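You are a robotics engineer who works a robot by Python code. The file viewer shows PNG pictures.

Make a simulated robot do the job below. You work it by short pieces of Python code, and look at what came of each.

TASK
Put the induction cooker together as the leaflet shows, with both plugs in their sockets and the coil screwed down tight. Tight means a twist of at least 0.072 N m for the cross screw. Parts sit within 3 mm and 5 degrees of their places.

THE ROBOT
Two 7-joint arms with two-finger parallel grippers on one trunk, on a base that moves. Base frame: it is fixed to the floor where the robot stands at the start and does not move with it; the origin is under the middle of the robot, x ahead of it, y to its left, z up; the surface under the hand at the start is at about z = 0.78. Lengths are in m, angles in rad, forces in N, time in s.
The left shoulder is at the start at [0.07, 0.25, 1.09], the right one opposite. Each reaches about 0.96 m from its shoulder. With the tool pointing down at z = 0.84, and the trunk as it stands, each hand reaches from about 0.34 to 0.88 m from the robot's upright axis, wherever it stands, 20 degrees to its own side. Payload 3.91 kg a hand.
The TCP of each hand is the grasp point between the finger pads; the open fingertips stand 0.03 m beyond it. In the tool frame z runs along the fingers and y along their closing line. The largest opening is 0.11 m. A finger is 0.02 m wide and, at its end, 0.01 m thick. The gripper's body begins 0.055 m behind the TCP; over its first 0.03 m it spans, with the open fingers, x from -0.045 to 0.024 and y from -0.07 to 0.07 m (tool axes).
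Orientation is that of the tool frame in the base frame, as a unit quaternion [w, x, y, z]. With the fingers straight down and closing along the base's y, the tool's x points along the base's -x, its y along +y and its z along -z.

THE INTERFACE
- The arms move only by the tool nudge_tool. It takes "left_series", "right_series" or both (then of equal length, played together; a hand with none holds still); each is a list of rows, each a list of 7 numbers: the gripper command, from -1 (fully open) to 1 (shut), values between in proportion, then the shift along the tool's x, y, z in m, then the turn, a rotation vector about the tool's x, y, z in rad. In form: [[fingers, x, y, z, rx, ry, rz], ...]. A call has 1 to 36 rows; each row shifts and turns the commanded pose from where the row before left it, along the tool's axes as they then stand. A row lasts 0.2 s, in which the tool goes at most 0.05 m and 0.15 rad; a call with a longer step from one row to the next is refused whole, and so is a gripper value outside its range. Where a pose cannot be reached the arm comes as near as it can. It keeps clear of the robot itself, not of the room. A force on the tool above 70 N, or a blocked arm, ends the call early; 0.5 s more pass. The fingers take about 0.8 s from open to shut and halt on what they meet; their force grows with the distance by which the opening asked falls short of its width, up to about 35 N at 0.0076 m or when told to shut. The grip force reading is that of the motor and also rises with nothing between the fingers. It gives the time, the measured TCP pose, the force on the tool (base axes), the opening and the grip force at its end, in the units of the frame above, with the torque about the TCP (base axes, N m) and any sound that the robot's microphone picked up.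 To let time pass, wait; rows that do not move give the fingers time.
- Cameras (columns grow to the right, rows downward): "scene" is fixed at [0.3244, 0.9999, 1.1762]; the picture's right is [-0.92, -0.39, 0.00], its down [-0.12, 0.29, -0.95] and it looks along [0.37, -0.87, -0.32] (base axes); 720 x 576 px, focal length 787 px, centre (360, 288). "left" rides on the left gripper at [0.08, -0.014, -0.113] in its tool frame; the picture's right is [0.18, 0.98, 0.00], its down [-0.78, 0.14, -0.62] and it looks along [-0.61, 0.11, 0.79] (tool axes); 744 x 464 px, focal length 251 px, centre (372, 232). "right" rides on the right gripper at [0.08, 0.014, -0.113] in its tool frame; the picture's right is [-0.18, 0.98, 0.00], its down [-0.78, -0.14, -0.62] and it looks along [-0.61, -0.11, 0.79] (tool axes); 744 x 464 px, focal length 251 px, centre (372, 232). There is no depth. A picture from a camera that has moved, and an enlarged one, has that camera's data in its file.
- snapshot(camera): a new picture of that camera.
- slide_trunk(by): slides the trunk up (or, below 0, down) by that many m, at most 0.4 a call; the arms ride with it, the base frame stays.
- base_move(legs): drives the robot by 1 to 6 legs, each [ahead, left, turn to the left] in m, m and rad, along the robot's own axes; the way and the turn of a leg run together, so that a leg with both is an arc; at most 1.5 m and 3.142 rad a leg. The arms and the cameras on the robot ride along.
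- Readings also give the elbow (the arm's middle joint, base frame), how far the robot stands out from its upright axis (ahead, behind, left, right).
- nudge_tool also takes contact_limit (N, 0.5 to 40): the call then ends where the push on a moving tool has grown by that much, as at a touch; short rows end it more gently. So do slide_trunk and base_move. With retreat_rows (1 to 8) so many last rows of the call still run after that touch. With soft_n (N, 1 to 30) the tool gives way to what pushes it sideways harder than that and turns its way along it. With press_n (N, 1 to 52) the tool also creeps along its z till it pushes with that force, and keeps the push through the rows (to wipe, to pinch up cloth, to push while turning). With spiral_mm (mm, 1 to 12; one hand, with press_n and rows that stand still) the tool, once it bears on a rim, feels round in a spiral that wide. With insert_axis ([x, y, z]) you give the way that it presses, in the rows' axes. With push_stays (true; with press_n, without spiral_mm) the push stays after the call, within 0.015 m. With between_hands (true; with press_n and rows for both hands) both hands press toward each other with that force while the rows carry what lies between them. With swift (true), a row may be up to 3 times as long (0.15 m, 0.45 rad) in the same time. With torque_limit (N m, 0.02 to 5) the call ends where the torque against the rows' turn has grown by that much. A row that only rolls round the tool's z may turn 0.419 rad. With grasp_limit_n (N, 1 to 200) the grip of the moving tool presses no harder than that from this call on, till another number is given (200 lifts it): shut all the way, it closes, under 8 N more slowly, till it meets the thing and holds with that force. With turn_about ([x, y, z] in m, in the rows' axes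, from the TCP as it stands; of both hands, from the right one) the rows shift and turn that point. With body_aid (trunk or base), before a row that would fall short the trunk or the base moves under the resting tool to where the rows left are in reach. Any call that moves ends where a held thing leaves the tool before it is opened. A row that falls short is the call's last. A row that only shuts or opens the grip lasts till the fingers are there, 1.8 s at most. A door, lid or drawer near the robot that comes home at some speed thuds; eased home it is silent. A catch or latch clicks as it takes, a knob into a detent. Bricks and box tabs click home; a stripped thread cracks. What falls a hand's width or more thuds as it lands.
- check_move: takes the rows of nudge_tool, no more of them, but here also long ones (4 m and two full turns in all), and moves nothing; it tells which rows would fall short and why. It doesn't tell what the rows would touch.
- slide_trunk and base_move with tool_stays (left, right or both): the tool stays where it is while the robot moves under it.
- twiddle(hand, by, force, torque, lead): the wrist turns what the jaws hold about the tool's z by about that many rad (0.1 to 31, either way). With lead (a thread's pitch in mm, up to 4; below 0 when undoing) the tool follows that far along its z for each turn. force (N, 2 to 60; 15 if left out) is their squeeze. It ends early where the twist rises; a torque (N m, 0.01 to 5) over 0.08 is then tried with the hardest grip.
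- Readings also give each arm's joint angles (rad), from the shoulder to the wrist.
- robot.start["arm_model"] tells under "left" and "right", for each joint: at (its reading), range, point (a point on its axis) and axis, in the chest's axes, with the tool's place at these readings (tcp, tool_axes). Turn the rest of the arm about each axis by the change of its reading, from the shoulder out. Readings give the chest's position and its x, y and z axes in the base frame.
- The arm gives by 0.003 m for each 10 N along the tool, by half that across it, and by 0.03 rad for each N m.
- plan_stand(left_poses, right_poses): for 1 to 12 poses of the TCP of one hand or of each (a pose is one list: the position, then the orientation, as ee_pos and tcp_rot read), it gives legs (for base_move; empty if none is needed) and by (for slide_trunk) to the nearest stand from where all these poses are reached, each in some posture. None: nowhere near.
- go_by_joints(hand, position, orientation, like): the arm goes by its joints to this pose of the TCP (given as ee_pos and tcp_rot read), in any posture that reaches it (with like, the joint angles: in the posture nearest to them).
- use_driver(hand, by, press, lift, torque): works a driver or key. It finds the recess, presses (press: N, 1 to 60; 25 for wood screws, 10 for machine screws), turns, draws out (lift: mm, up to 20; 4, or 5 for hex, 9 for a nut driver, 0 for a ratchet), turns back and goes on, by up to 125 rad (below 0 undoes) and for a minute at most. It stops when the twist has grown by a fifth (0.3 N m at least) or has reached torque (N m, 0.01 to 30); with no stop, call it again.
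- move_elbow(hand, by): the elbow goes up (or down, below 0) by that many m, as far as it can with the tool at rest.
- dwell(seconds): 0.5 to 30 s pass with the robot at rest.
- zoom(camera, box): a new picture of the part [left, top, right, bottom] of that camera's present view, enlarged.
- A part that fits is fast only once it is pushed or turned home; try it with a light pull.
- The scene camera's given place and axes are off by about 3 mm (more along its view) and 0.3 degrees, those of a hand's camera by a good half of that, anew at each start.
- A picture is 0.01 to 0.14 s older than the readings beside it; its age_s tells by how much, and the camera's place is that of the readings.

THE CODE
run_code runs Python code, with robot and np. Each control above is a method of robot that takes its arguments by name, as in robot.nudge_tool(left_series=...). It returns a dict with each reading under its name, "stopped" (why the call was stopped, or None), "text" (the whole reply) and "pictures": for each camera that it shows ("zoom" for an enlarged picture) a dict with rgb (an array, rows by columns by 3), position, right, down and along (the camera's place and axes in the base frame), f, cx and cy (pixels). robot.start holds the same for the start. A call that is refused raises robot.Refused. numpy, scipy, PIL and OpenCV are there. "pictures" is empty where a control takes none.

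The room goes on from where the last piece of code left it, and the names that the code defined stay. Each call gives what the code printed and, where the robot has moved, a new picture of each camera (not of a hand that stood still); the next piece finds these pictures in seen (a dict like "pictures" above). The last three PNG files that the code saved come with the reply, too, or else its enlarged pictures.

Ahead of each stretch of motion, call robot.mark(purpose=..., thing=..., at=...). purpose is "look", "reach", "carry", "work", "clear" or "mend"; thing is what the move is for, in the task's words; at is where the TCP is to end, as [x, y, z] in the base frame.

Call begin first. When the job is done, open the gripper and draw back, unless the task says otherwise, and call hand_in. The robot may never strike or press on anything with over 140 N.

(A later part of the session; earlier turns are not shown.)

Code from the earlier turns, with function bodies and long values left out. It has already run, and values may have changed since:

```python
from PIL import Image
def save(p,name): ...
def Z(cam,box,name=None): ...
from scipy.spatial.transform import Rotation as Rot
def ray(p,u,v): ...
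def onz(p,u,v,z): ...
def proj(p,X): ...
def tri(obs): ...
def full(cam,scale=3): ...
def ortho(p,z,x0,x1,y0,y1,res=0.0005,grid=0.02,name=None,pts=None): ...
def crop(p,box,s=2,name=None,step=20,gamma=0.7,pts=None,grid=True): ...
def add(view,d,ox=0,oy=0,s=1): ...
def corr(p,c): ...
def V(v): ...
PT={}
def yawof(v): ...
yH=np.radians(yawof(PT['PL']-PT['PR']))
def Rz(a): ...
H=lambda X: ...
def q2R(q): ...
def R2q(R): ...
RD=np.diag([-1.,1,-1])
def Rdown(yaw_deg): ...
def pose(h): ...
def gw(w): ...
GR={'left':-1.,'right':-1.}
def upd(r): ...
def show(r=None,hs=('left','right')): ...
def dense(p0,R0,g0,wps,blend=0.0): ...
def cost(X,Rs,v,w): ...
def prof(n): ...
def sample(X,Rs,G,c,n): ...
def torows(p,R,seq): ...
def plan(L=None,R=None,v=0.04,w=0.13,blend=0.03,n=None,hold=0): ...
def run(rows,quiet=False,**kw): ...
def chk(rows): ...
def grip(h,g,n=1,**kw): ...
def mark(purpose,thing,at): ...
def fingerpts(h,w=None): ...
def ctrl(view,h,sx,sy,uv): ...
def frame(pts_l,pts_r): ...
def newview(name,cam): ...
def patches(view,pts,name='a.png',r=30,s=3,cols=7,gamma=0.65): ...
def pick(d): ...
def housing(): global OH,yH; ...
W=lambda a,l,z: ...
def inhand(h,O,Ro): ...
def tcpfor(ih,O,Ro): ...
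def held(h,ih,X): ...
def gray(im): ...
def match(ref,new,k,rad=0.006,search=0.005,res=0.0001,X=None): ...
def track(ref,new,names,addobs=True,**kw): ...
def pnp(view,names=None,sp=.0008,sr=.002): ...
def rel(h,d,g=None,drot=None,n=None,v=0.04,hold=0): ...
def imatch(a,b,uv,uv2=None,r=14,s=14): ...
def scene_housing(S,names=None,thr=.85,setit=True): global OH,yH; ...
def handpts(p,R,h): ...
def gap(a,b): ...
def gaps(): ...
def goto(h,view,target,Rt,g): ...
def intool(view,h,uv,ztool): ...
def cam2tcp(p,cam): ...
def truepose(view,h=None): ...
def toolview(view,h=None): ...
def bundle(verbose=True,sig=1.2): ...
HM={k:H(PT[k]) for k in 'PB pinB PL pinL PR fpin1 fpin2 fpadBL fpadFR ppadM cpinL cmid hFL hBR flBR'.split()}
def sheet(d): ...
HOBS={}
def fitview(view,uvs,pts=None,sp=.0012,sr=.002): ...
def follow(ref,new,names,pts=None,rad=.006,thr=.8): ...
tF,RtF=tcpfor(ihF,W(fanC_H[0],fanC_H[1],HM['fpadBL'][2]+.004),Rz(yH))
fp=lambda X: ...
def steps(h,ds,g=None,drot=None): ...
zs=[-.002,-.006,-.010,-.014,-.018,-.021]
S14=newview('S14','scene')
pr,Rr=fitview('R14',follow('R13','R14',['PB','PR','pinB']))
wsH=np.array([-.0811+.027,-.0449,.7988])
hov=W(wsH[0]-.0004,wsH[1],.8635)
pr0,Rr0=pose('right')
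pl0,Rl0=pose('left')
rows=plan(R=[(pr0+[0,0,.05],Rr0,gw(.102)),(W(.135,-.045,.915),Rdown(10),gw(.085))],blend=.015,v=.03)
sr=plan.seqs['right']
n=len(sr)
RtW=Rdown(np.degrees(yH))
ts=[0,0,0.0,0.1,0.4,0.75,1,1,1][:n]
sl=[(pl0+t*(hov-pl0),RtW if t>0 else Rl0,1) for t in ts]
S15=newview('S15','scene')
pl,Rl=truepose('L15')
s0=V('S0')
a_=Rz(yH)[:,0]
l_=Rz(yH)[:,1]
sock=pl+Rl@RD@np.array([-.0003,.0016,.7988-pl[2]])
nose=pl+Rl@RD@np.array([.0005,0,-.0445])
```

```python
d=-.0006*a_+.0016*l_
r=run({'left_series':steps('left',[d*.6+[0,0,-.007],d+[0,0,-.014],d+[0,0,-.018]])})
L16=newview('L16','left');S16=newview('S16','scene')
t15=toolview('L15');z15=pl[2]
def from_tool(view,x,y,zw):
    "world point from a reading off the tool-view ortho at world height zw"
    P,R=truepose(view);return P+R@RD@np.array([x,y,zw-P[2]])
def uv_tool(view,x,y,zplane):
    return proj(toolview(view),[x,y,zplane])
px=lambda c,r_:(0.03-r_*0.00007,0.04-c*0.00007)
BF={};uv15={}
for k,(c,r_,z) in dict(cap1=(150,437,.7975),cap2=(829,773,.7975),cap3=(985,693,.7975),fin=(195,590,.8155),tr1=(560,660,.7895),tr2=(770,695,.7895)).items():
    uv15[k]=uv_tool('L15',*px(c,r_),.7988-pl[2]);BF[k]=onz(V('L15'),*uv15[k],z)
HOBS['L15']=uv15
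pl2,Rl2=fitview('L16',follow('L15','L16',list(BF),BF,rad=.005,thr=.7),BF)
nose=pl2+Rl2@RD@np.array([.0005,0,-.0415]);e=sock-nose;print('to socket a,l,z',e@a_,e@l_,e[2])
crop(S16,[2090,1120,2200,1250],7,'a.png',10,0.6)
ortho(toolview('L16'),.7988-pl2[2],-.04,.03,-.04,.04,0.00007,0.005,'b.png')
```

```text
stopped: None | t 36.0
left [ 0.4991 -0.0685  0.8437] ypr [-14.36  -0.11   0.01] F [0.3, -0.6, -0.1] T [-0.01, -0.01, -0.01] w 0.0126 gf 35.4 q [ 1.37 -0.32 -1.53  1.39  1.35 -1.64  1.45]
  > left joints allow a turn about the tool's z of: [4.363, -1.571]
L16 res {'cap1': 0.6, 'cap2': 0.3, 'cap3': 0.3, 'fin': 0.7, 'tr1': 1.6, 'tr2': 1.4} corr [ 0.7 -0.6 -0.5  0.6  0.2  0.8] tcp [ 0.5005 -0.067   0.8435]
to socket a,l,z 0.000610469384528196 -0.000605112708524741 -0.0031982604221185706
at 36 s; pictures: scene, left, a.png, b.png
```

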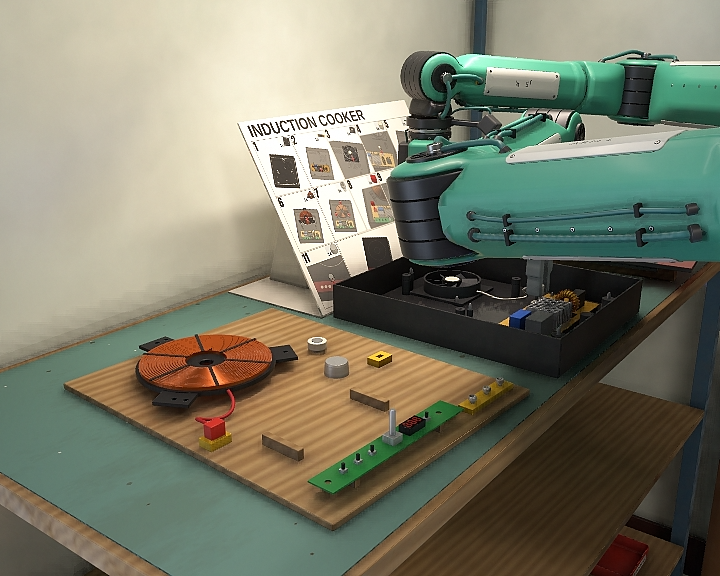

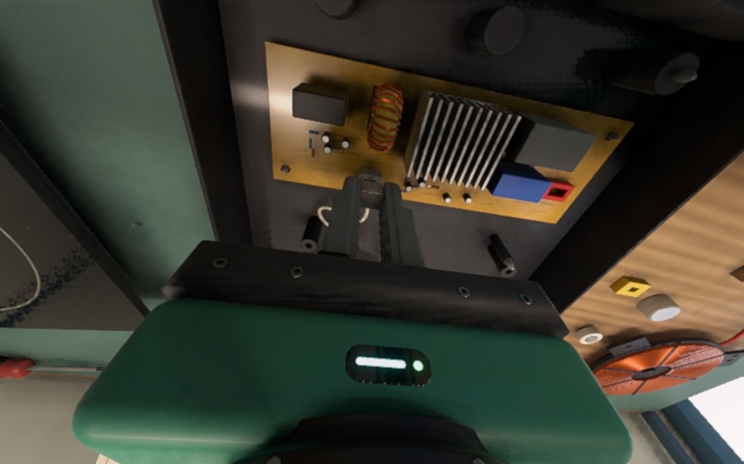

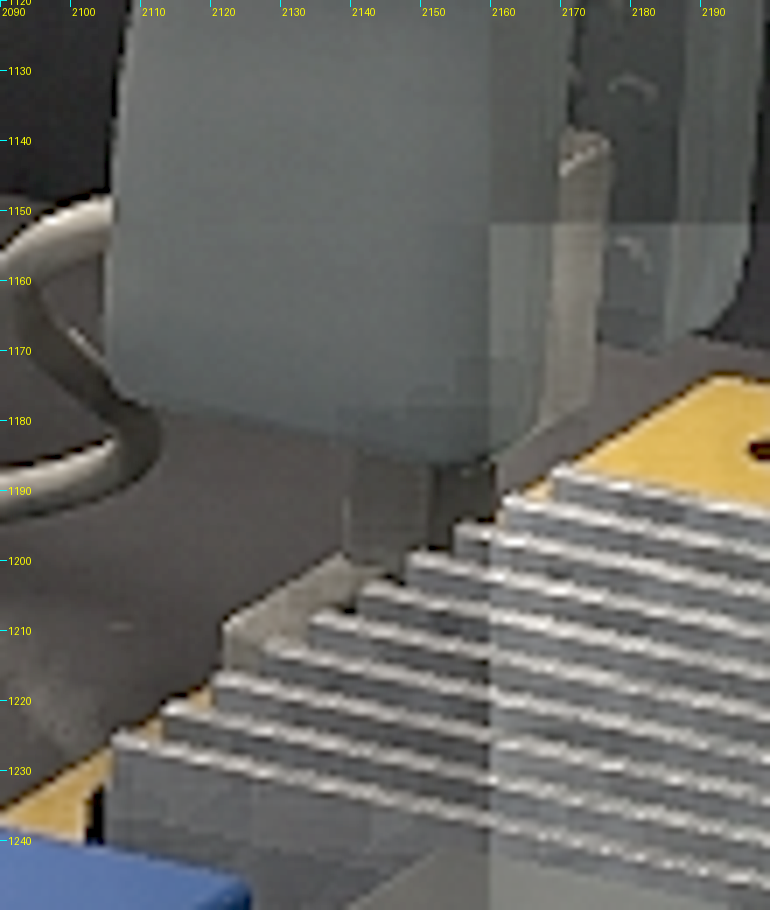

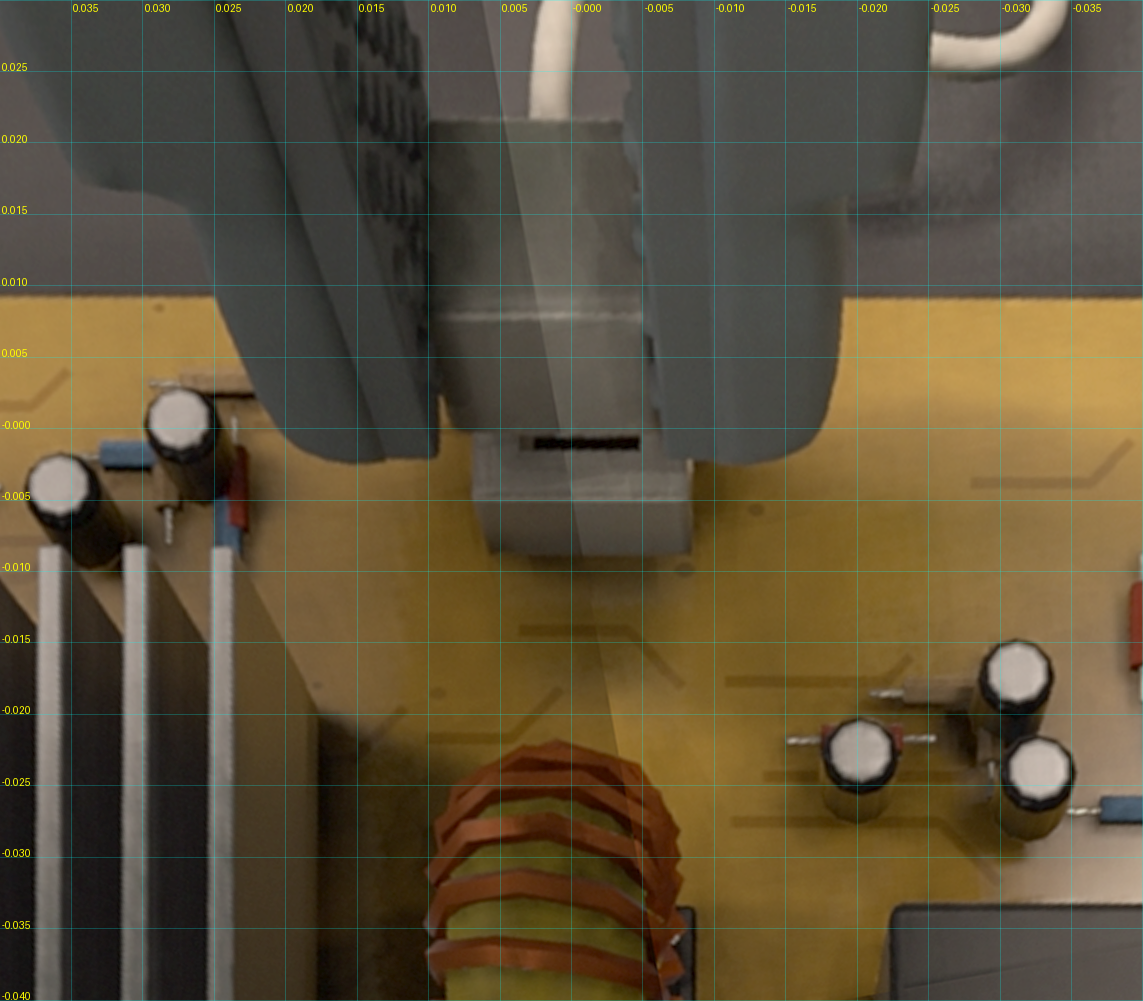

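```python
d=.0008*a_-.0006*l_
r=run({'left_series':steps('left',[d+[0,0,z] for z in(-.0008,-.002,-.004,-.006,-.008,-.010,-.012)])},contact_limit=8)
L17=newview('L17','left');S17=newview('S17','scene')
pl3,Rl3=fitview('L17',follow('L16','L17',list(BF),BF,rad=.005,thr=.7),BF)
nose=pl3+Rl3@RD@np.array([.0005,0,-.0415]);e=sock-nose;print('to socket a,l,z',e@a_,e@l_,e[2])
crop(S17,[2090,1120,2200,1250],7,'a.png',10,0.6)
ortho(toolview('L17'),.7988-pl3[2],-.025,.025,-.03,.03,0.00007,0.005,'b.png')
```

```text
stopped: stopped in row 7 (left hand): the force on the tool changed by as much as was asked; the commanded pose now lies on the row's line, as far along as the tool got | t 38.1
left [ 0.4999 -0.0697  0.8373] ypr [-14.48  -0.11   0.01] F [-0.3, 0.2, -0.5] T [-0.01, -0.01, 0.0] w 0.0126 gf 35.7 q [ 1.36 -0.32 -1.54  1.38  1.34 -1.63  1.44]
  > left joints allow a turn about the tool's z of: [4.363, -1.571]
  > stopped in row 7 (left hand): the force on the tool changed by as much as was asked; the commanded pose now lies on the row's line, as far along as the tool got
L17 res {'cap1': 1.1, 'cap2': 0.3, 'cap3': 0.1, 'fin': 1.2, 'tr1': 3.1, 'tr2': 1.8} corr [ 2.2 -1.4  0.2  1.   0.6  1.2] tcp [ 0.5013 -0.0682  0.8366]
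to socket a,l,z -0.00045448520581403435 0.0005323160746577707 0.0037016163723692097
at 38 s; pictures: scene, left, a.png, b.png
```

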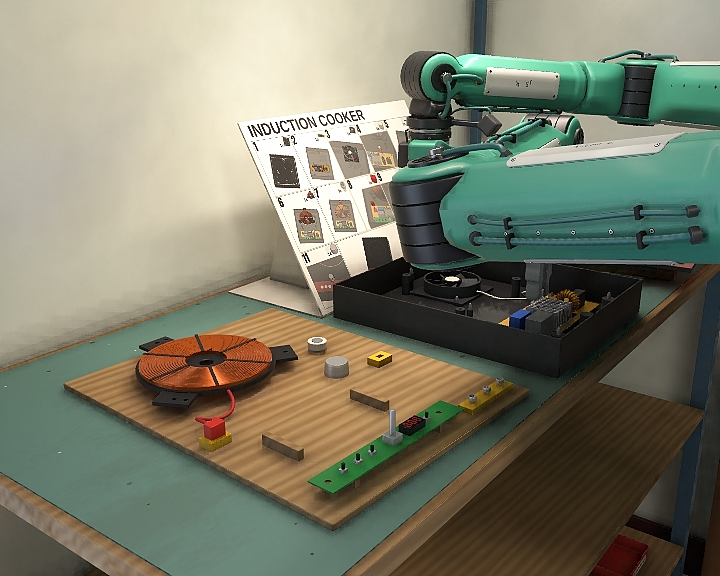

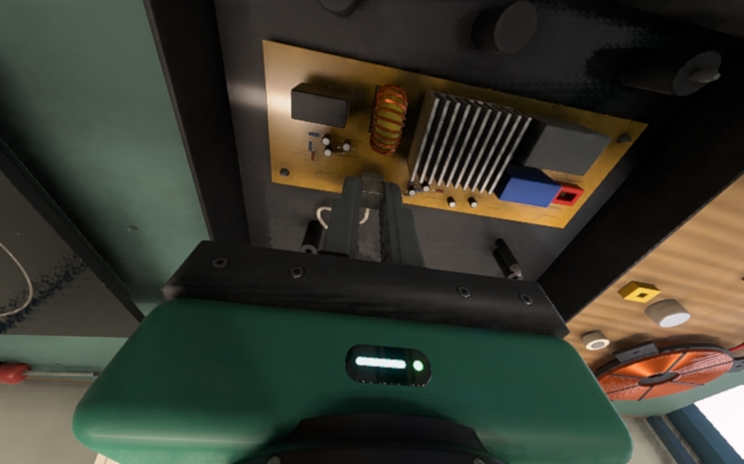

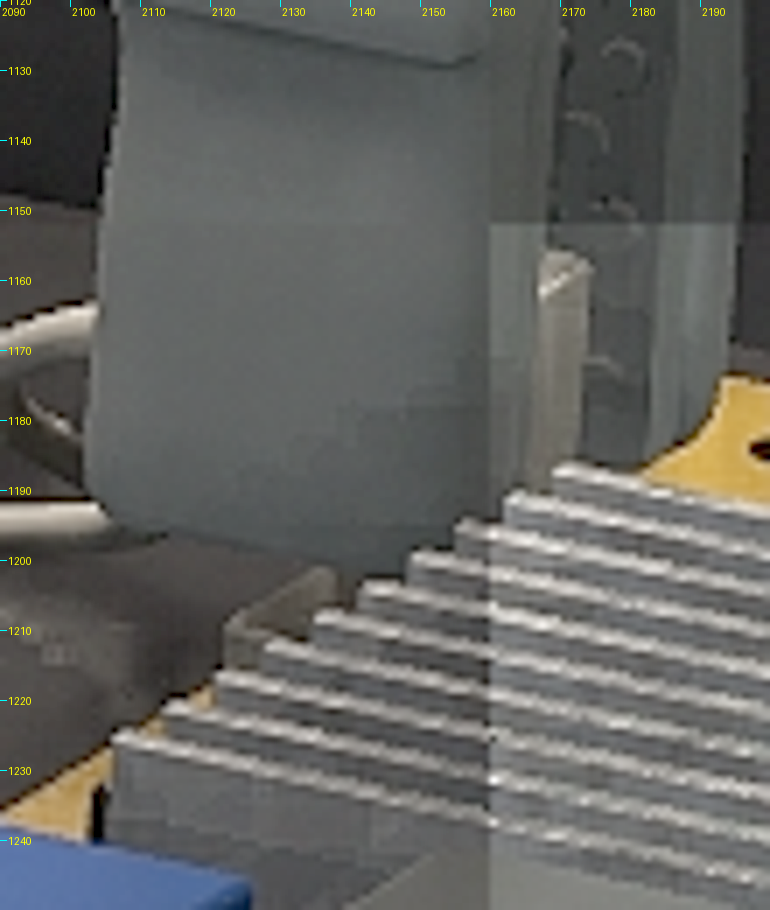

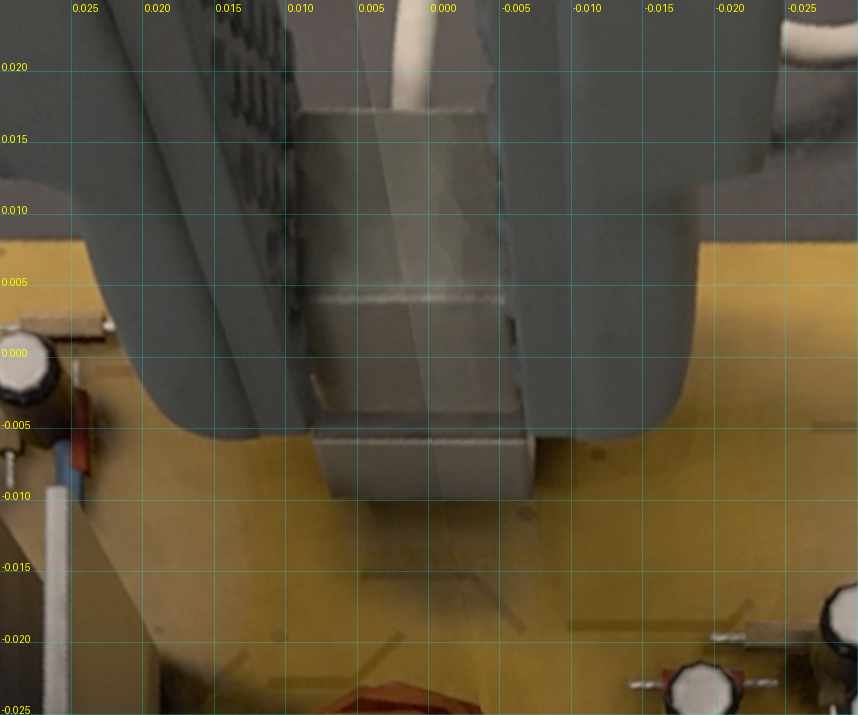

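```python
mark('work','white plug',pose('left')[0]-[0,0,.003])
r=run({'left_series':steps('left',[[0,0,z] for z in(-.002,-.004,-.006,-.008,-.0095)])},contact_limit=22)
L18=newview('L18','left');S18=newview('S18','scene')
pl4,Rl4=fitview('L18',follow('L17','L18',list(BF),BF,rad=.005,thr=.7),BF)
nose=pl4+Rl4@RD@np.array([.0005,0,-.0415]);e=sock-nose;print('to socket a,l,z',e@a_,e@l_,e[2])
crop(S18,[2090,1120,2200,1250],7,'a.png',10,0.6)
ortho(toolview('L18'),.7988-pl4[2],-.025,.025,-.03,.03,0.00007,0.005,'b.png')
```

```text
stopped: None | t 39.4
left [ 0.5005 -0.0695  0.834 ] ypr [-14.48  -0.24  -0.08] F [0.3, 1.6, 13.5] T [0.03, 0.04, -0.02] w 0.0126 gf 34.5 q [ 1.35 -0.33 -1.54  1.38  1.34 -1.62  1.44]
  > left joints allow a turn about the tool's z of: [4.363, -1.571]
  > heard: snap
L18 res {'cap1': 0.6, 'cap2': 0.6, 'cap3': 0.2, 'fin': 1.8, 'tr1': 2.6, 'tr2': 2.6} corr [ 0.2 -0.7 -1.   1.1 -0.   0.9] tcp [ 0.5014 -0.0682  0.833 ]
to socket a,l,z -0.0005988857579052149 0.00045651407333157295 0.007307075155831955
at 39 s; pictures: scene, left, a.png, b.png
```

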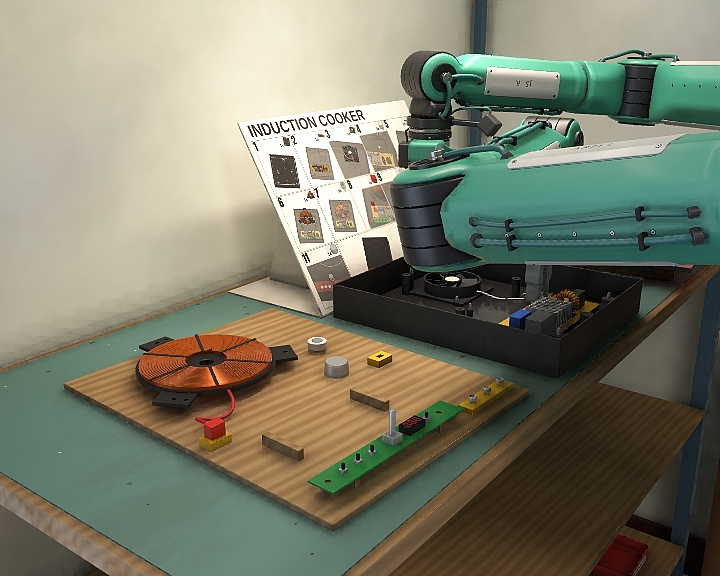

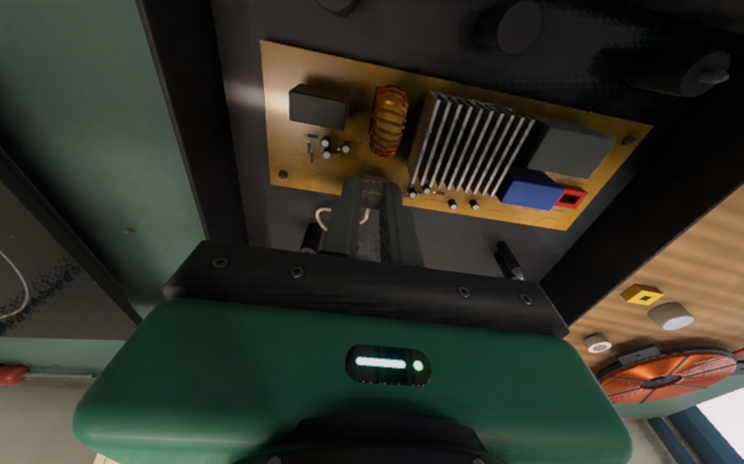

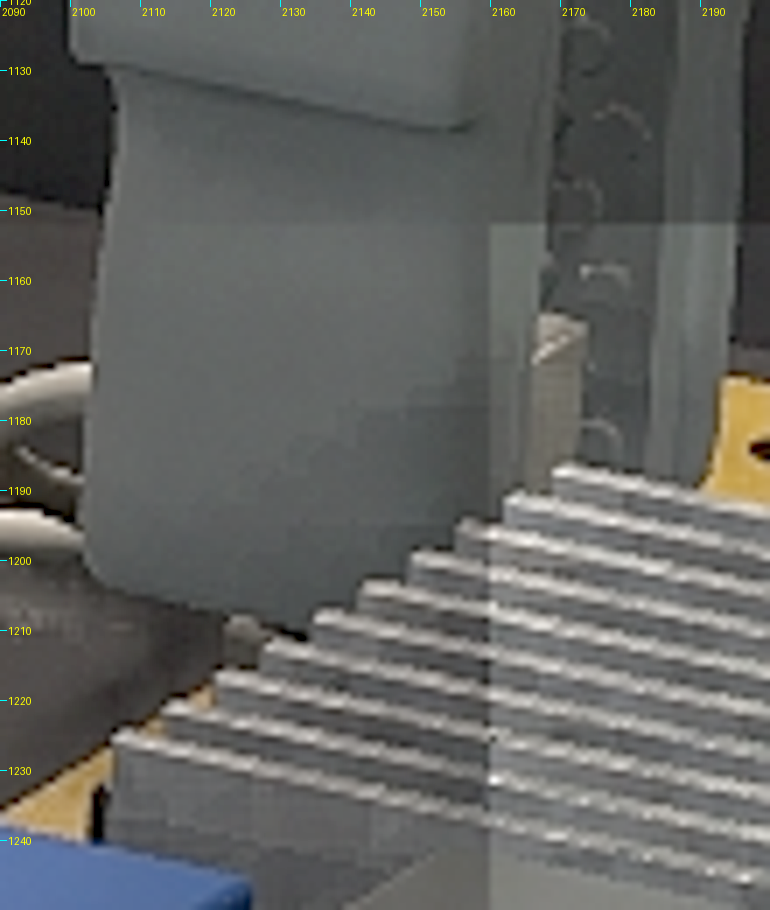

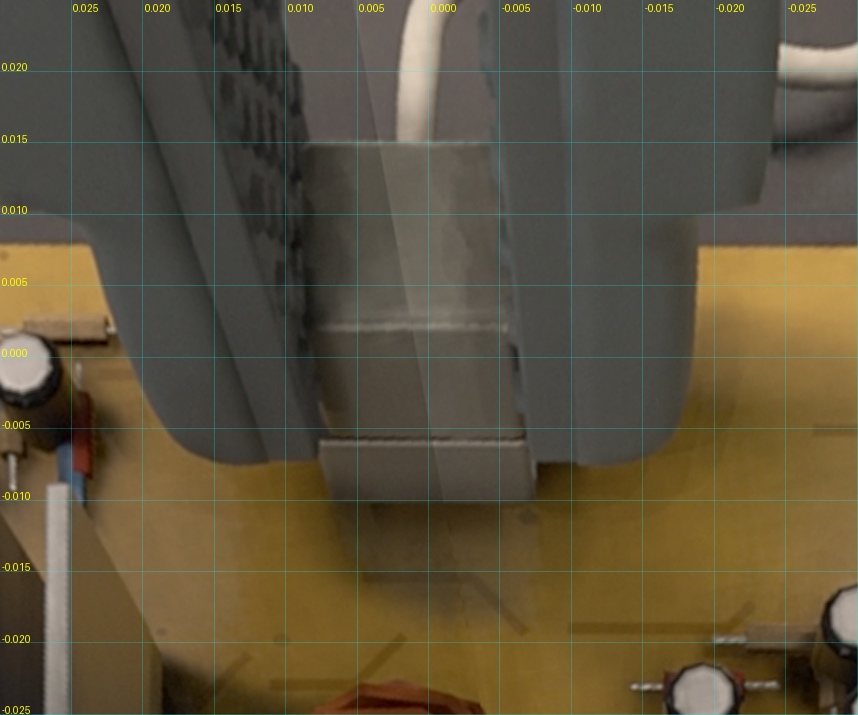

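```python
p,R=pose('left')
mark('clear','white plug',p+[0,0,.06])
r=run({'left_series':steps('left',[[0,0,.003]],g=gw(.026))},quiet=True)
p,R=pose('left')
yC=frame(['cbFL','cbBL'],['cbFR','cbBR']);OC=(PT['cbFL']+PT['cbFR']+PT['cbBL']+PT['cbBR'])/4;print(np.degrees(yC),OC,PT['shaft'])
for k in 'cbHL cbHR shaft btn1 btn4'.split():print(k,Rz(yC).T@(PT[k]-OC))
gC=PT['shaft'].copy();gC[2]=0.845;gC+=[-.0008,0,0];RC=Rdown(np.degrees(yC))
rows=plan(L=[(p+[0,0,.065],R,gw(.026)),(gC+[0,-.02,.052],RC,gw(.03)),(gC+[0,0,.03],RC,gw(.03))],v=.042,blend=.025);chk(rows);print(gaps())
mark('reach','control board',gC)
r=run(rows)
L19=newview('L19','left');S19=newview('S19','scene')
pl,Rl=truepose('L19');print(pl)
ortho(toolview('L19'),OC[2]-pl[2],-.04,.04,-.115,.115,0.00018,0.01,'a.png')
crop(S19,[1580,950,2580,1400],1.3,'b.png',50,0.55)
```

```text
-17.536081038555565 [0.5507 0.3834 0.8024] [0.5509 0.3833 0.8366]
cbHL [0.0002 0.0901 0.0005]
cbHR [ 0.0002 -0.0761  0.0002]
shaft [ 0.0002 -0.      0.0342]
btn1 [0.0002 0.0699 0.0093]
btn4 [-0.     -0.0549  0.0093]
check: 14 rows; every row is in reach
[0.023 0.034 0.056 0.084 0.112 0.134 0.158 0.187 0.218 0.252 0.288 0.324 0.352 0.364]
stopped: None | t 43.8
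left [0.5496 0.3842 0.8741] ypr [-17.25   0.02   0.11] F [0.1, 0.5, 0.1] T [-0.01, 0.01, -0.03] w 0.0298 gf 0.0 q [ 1.32  0.84 -1.35  2.18  1.45 -1.69  1.  ]
  > left joints allow a turn about the tool's z of: [4.014, -1.92]
[0.5524 0.3849 0.875 ]
at 44 s; pictures: scene, left, a.png, b.png
```

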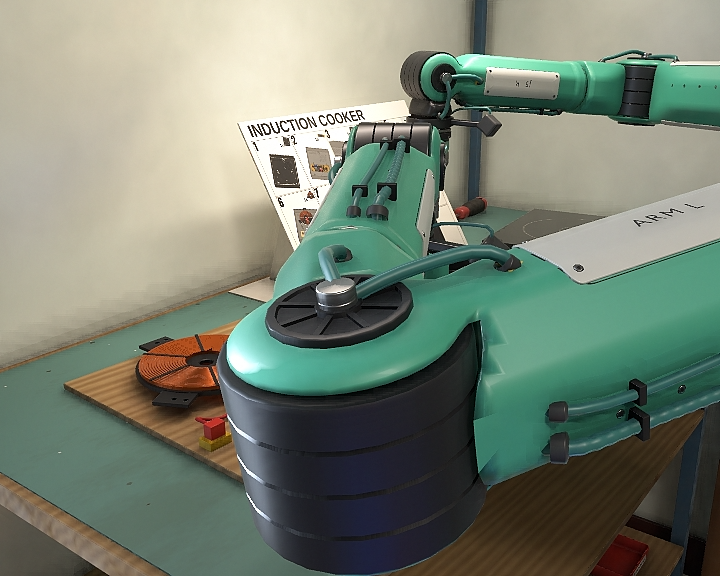

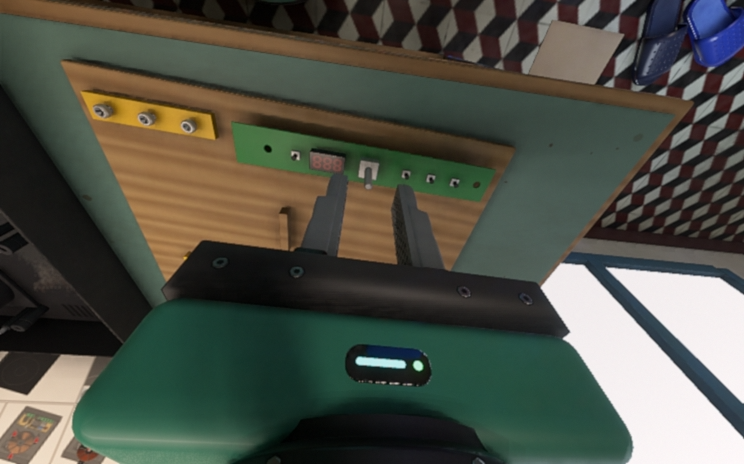

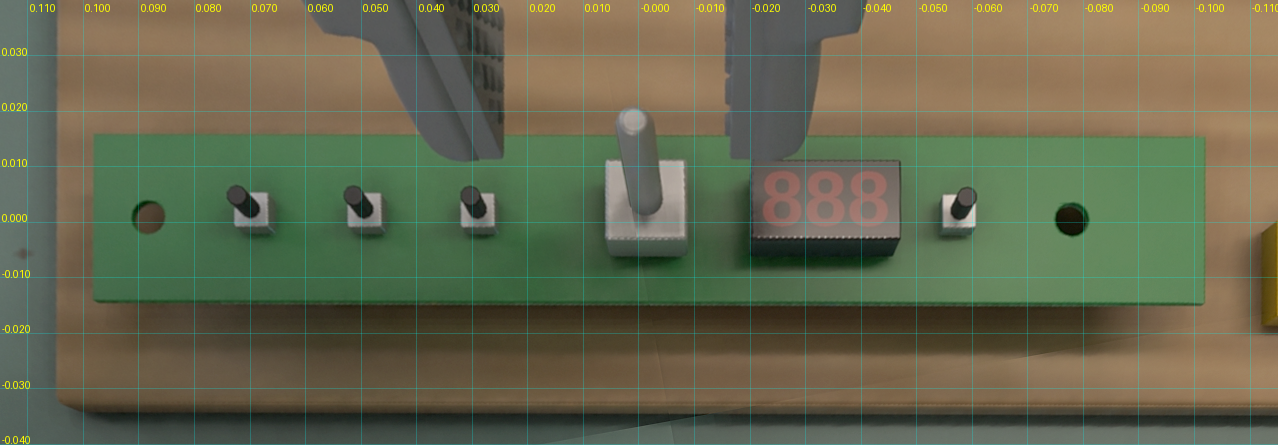

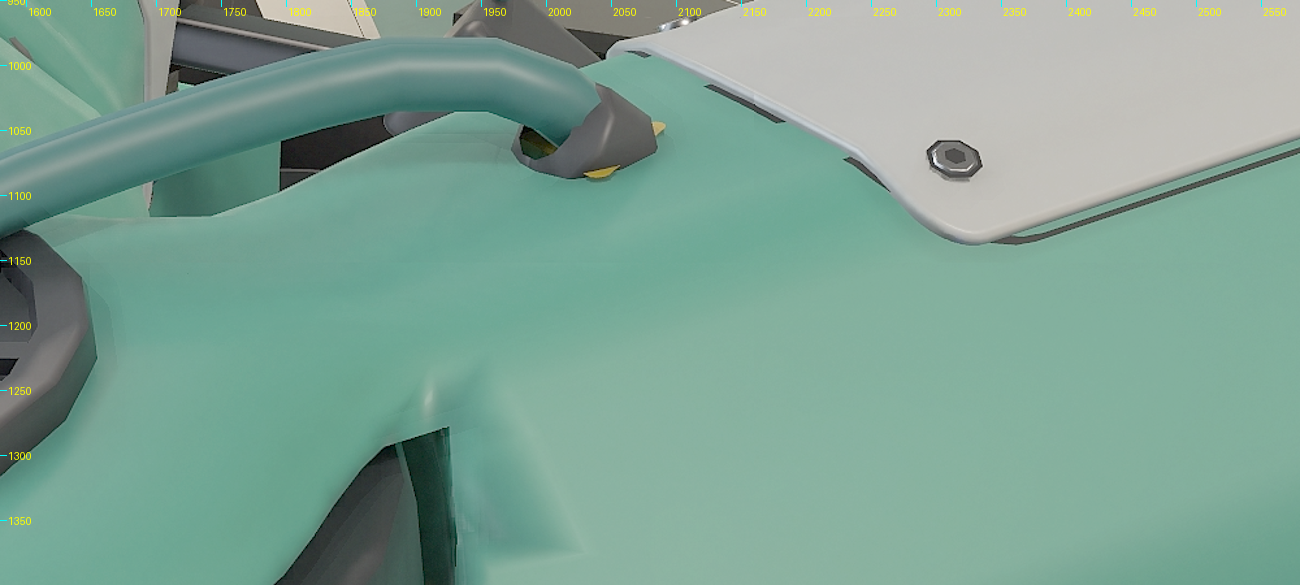

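```python
d=Rl@RD@np.array([.0006,-.0012,0])
r=run({'left_series':steps('left',[d*.5+[0,0,-.012],d+[0,0,-.024],d+[0,0,-.030]],g=[gw(.028),gw(.024),gw(.02)])},quiet=True)
r=grip('left',1.0)
L20=newview('L20','left');pl,Rl=truepose('L20');print(pl)
ortho(toolview('L20'),OC[2]-pl[2],-.04,.04,-.115,.115,0.00018,0.01,'a.png')
```

```text
stopped: None | t 45.4
left [0.5521 0.3825 0.8465] ypr [-17.36   0.26   0.19] F [-0.7, -0.4, -0.7] T [0.03, -0.02, 0.03] w 0.0047 gf 34.3 q [ 1.28  0.84 -1.38  2.16  1.39 -1.65  1.  ]
  > left joints allow a turn about the tool's z of: [4.014, -2.094]
[0.5526 0.3827 0.8457]
at 45 s; pictures: scene, left, a.png
```

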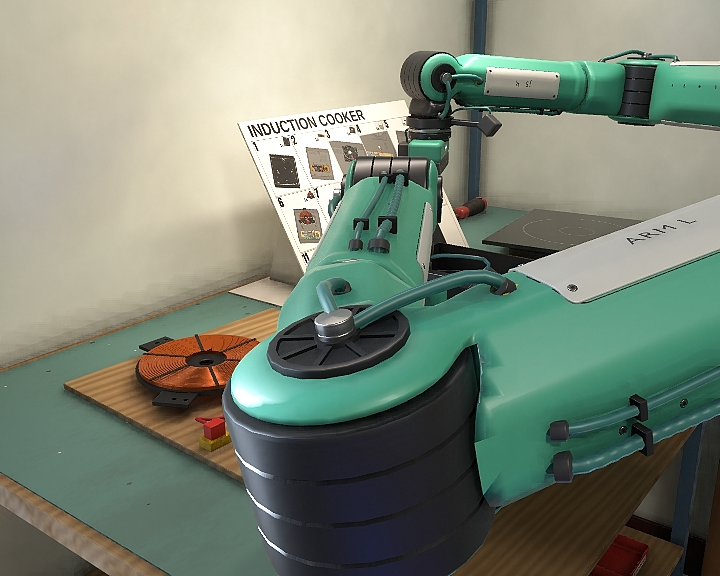

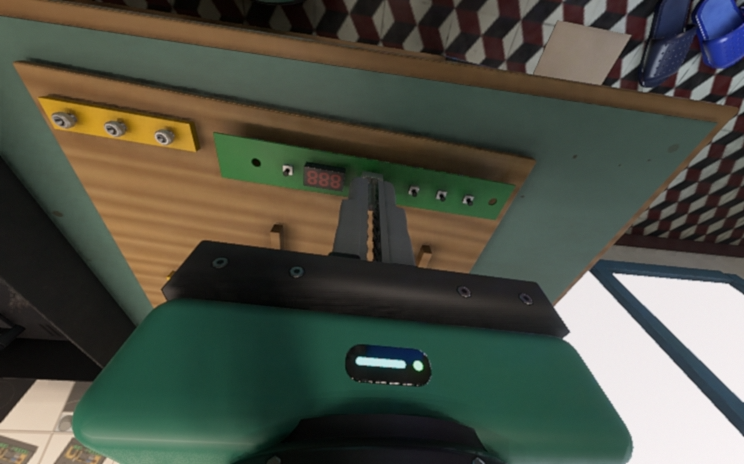

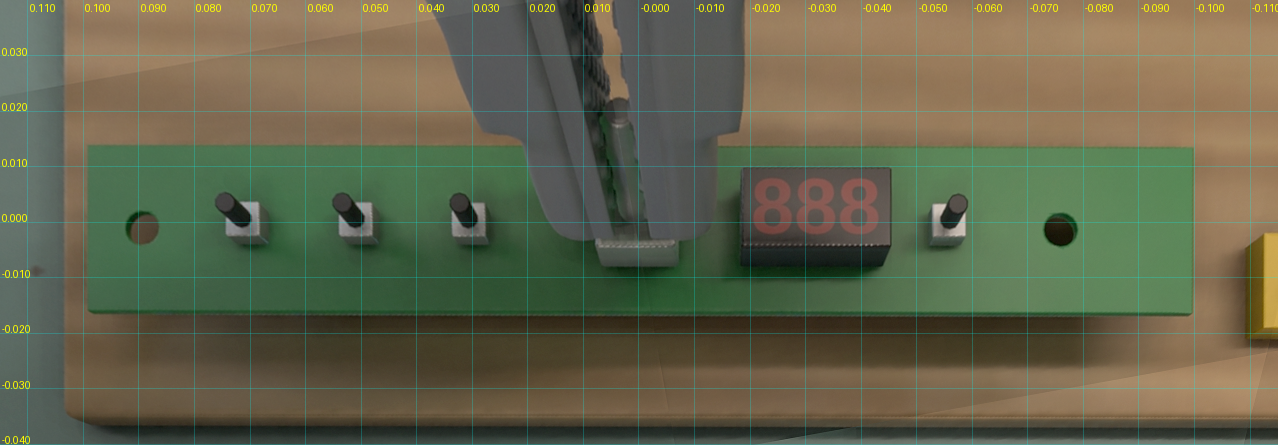

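```python
zC=-0.0441;ihC=(RD@np.array([-.0008,-.0002,zC]),RD@Rz(np.radians(-.1)))
cC=np.array([-.1455,(HM['cpinL'][1]-.0901+HM['cpinR'][1]+.0761)/2,HM['cmid'][2]+.0016]);print(cC)
tC,RtC=tcpfor(ihC,W(*cC),Rz(yH));print(tC)
p,R=pose('left')
rows=plan(L=[(p+[0,0,.052],R,1),(tC+[0,0,.040],RtC,1),(tC+[0,0,.016],RtC,1)],v=.038,blend=.018);chk(rows)
mark('carry','control board',tC)
r=run(rows)
L21=newview('L21','left');S21=newview('S21','scene')
scene_housing(S21,['PB','pinB','PL','pinL','PR','hFR','hFL','hBR'])
pl,Rl=truepose('L21');print(pl,tC-pl)
I=ortho(toolview('L21'),zC,-.04,.04,-.115,.115,0.00018,0.01);J=ortho(toolview('L21'),HM['cpinL'][2]-pl[2],-.04,.04,-.115,.115,0.00018,0.01)
K=Image.new('RGB',(I.width,I.height*2));K.paste(I,(0,0));K.paste(J,(0,I.height));K.save('a.png')
crop(S21,[2000,1000,2600,1400],2,'b.png',50,0.55)
```

```text
[-0.1455 -0.0003  0.8169]
[ 0.4243 -0.0037  0.861 ]
check: 14 rows; every row is in reach
stopped: None | t 48.8
left [ 0.4215 -0.0012  0.8762] ypr [-14.59  -0.36  -0.07] F [0.2, 0.5, -1.1] T [-0.01, -0.01, 0.0] w 0.0047 gf 34.9 q [ 1.42 -0.2  -1.53  1.78  1.43 -1.67  1.72]
  > left joints allow a turn about the tool's z of: [4.712, -1.396]
housing by scene [ 0.5644 -0.0398] -14.489744031477391 moved mm [-0.   0.1] {'PB': np.float64(0.1), 'pinB': np.float64(0.1), 'pinL': np.float64(0.2), 'PR': np.float64(0.0), 'hFR': np.float64(0.0)}
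[ 0.4229 -0.0016  0.8757] [ 0.0014 -0.0021 -0.0147]
at 49 s; pictures: scene, left, a.png, b.png
```

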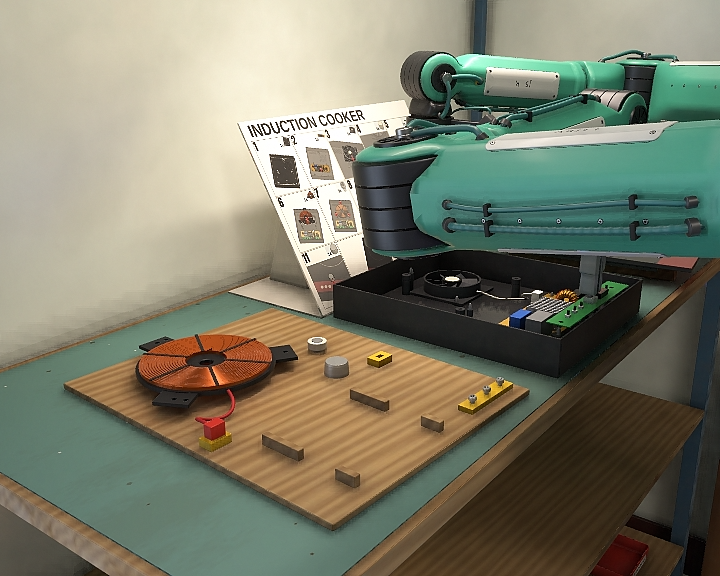

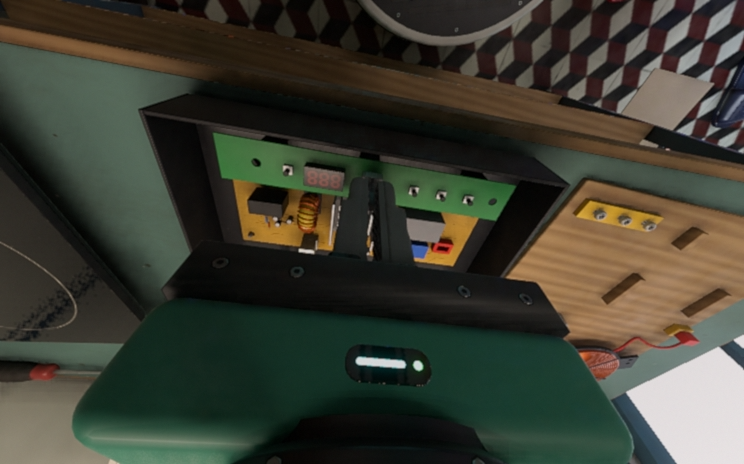

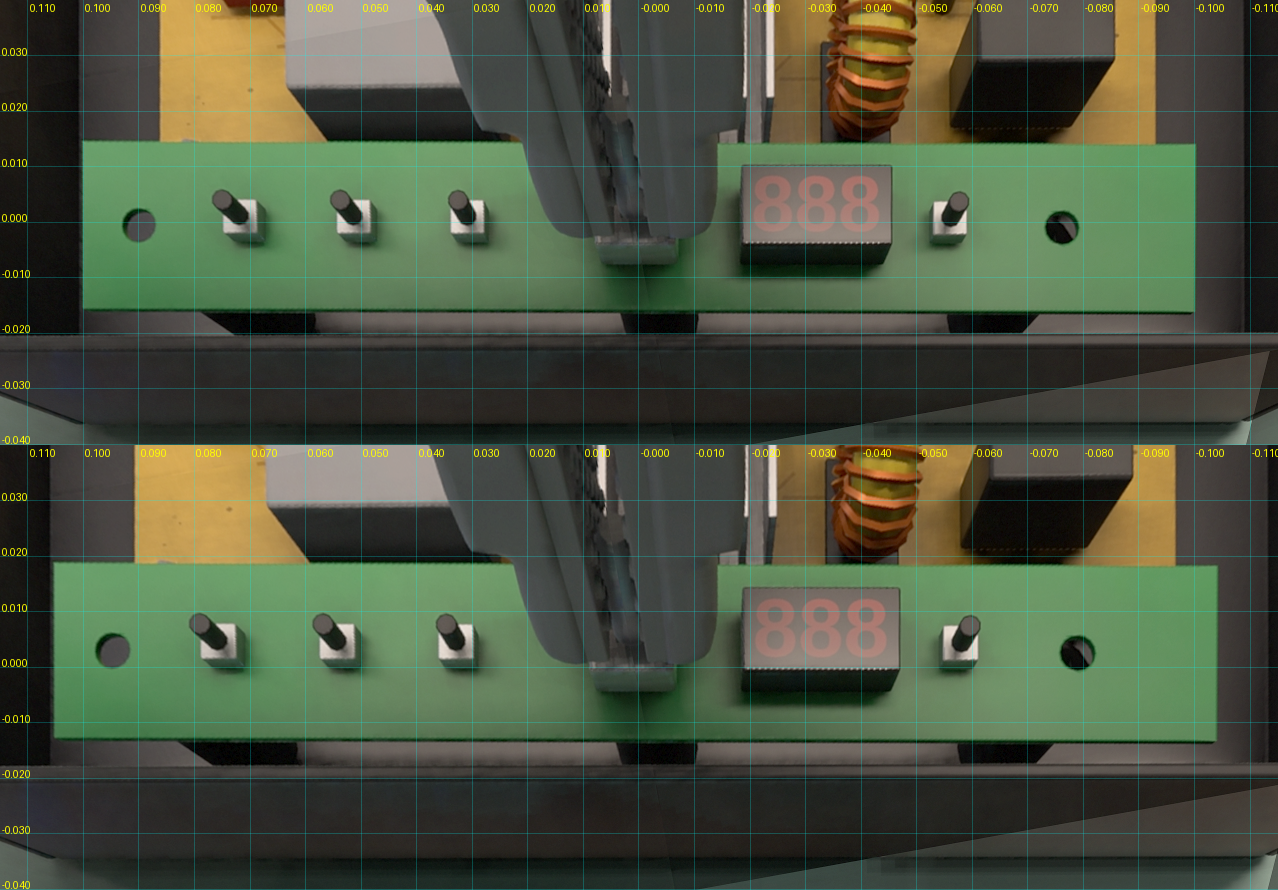

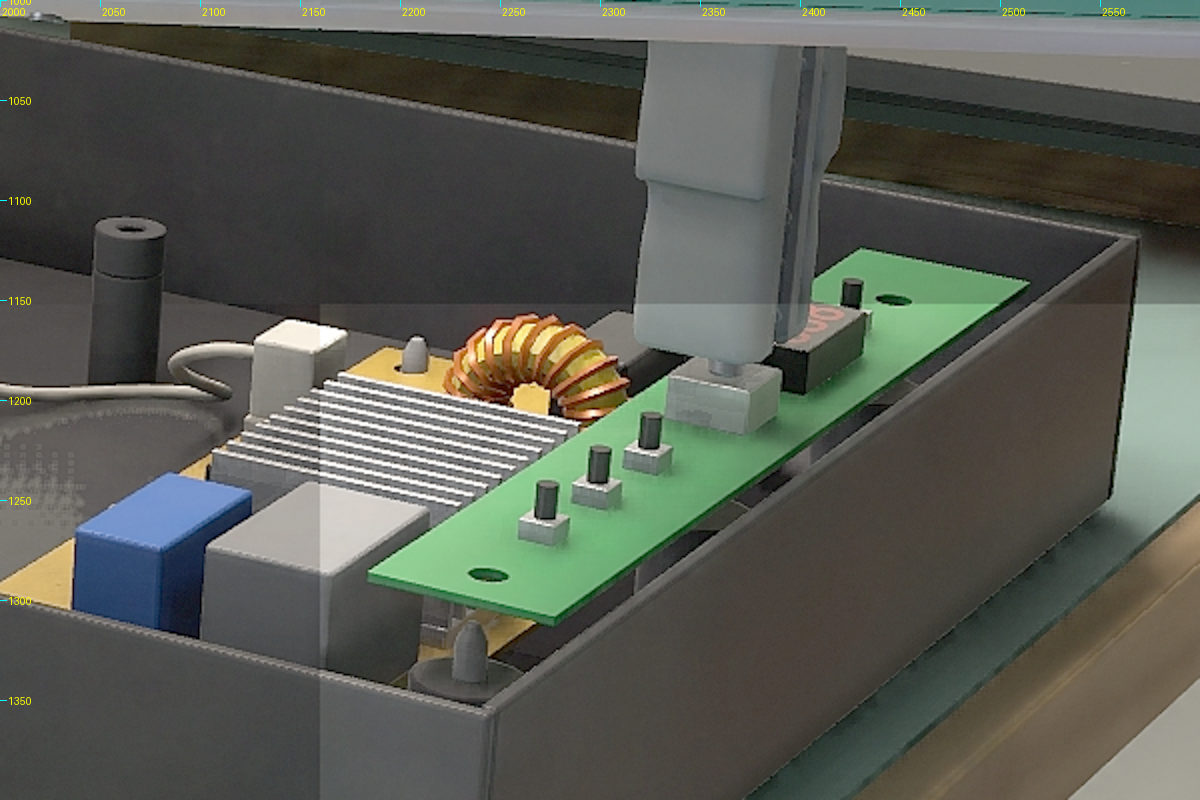

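```python
s0=V('S0');a_=Rz(yH)[:,0];l_=Rz(yH)[:,1]
zb=pl[2]+zC
for k,uv,pin in(('L',(2244,1287.5),'cpinL'),('R',(2446.5,1150),'cpinR')):
    for dz in(-.001,0,.001):print(k,dz,np.round((H(onz(s0,*uv,zb+dz))-HM[pin])*1000,1))
ortho(toolview('L21'),HM['hFL'][2]-pl[2],-.04,.01,-.16,.16,0.00022,0.01,'a.png')
```

```text
L -0.001 [ 0.1 -4.9  6.1]
L 0 [-0.9 -2.4  7.1]
L 0.001 [-1.9  0.1  8.1]
R -0.001 [-1.5 -4.   6.1]
R 0 [-2.5 -1.1  7.1]
R 0.001 [-3.5  1.9  8.1]
at 49 s; pictures: a.png
```

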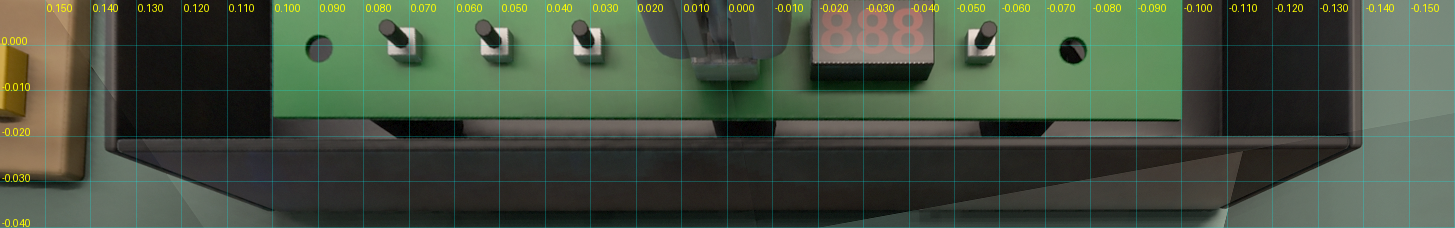

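```python
d=.0021*a_-.0009*l_
r=run({'left_series':steps('left',[d+[0,0,z] for z in(-.001,-.004,-.007,-.010,-.013,-.016,-.019)],drot=[0,0,.4])},contact_limit=7)
L22=newview('L22','left');S22=newview('S22','scene')
scene_housing(S22,['PB','pinB','PL','pinL','PR','hFR','hFL','hBR'])
pl,Rl=truepose('L22');print(pl,tC-pl)
ortho(toolview('L22'),zC,-.04,.04,-.115,.115,0.00018,0.01,'a.png')
crop(S22,[2000,1000,2600,1400],2,'b.png',50,0.55)
```

```text
stopped: stopped in row 7 (left hand): the force on the tool changed by as much as was asked; the commanded pose now lies on the row's line, as far along as the tool got | t 50.9
left [ 0.4239 -0.0025  0.8619] ypr [-14.02  -0.46   0.06] F [1.5, 1.7, -0.1] T [-0.01, -0.08, -0.02] w 0.0047 gf 34.3 q [ 1.4  -0.21 -1.55  1.76  1.41 -1.66  1.72]
  > left joints allow a turn about the tool's z of: [4.712, -1.396]
  > stopped in row 7 (left hand): the force on the tool changed by as much as was asked; the commanded pose now lies on the row's line, as far along as the tool got
housing by scene [ 0.5644 -0.0398] -14.499199159608485 moved mm [ 0.  -0.1] {'PB': np.float64(0.2), 'pinL': np.float64(0.1), 'PR': np.float64(0.0), 'hFR': np.float64(0.0)}
[ 0.4251 -0.003   0.8624] [-0.0008 -0.0007 -0.0014]
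at 51 s; pictures: scene, left, a.png, b.png
```

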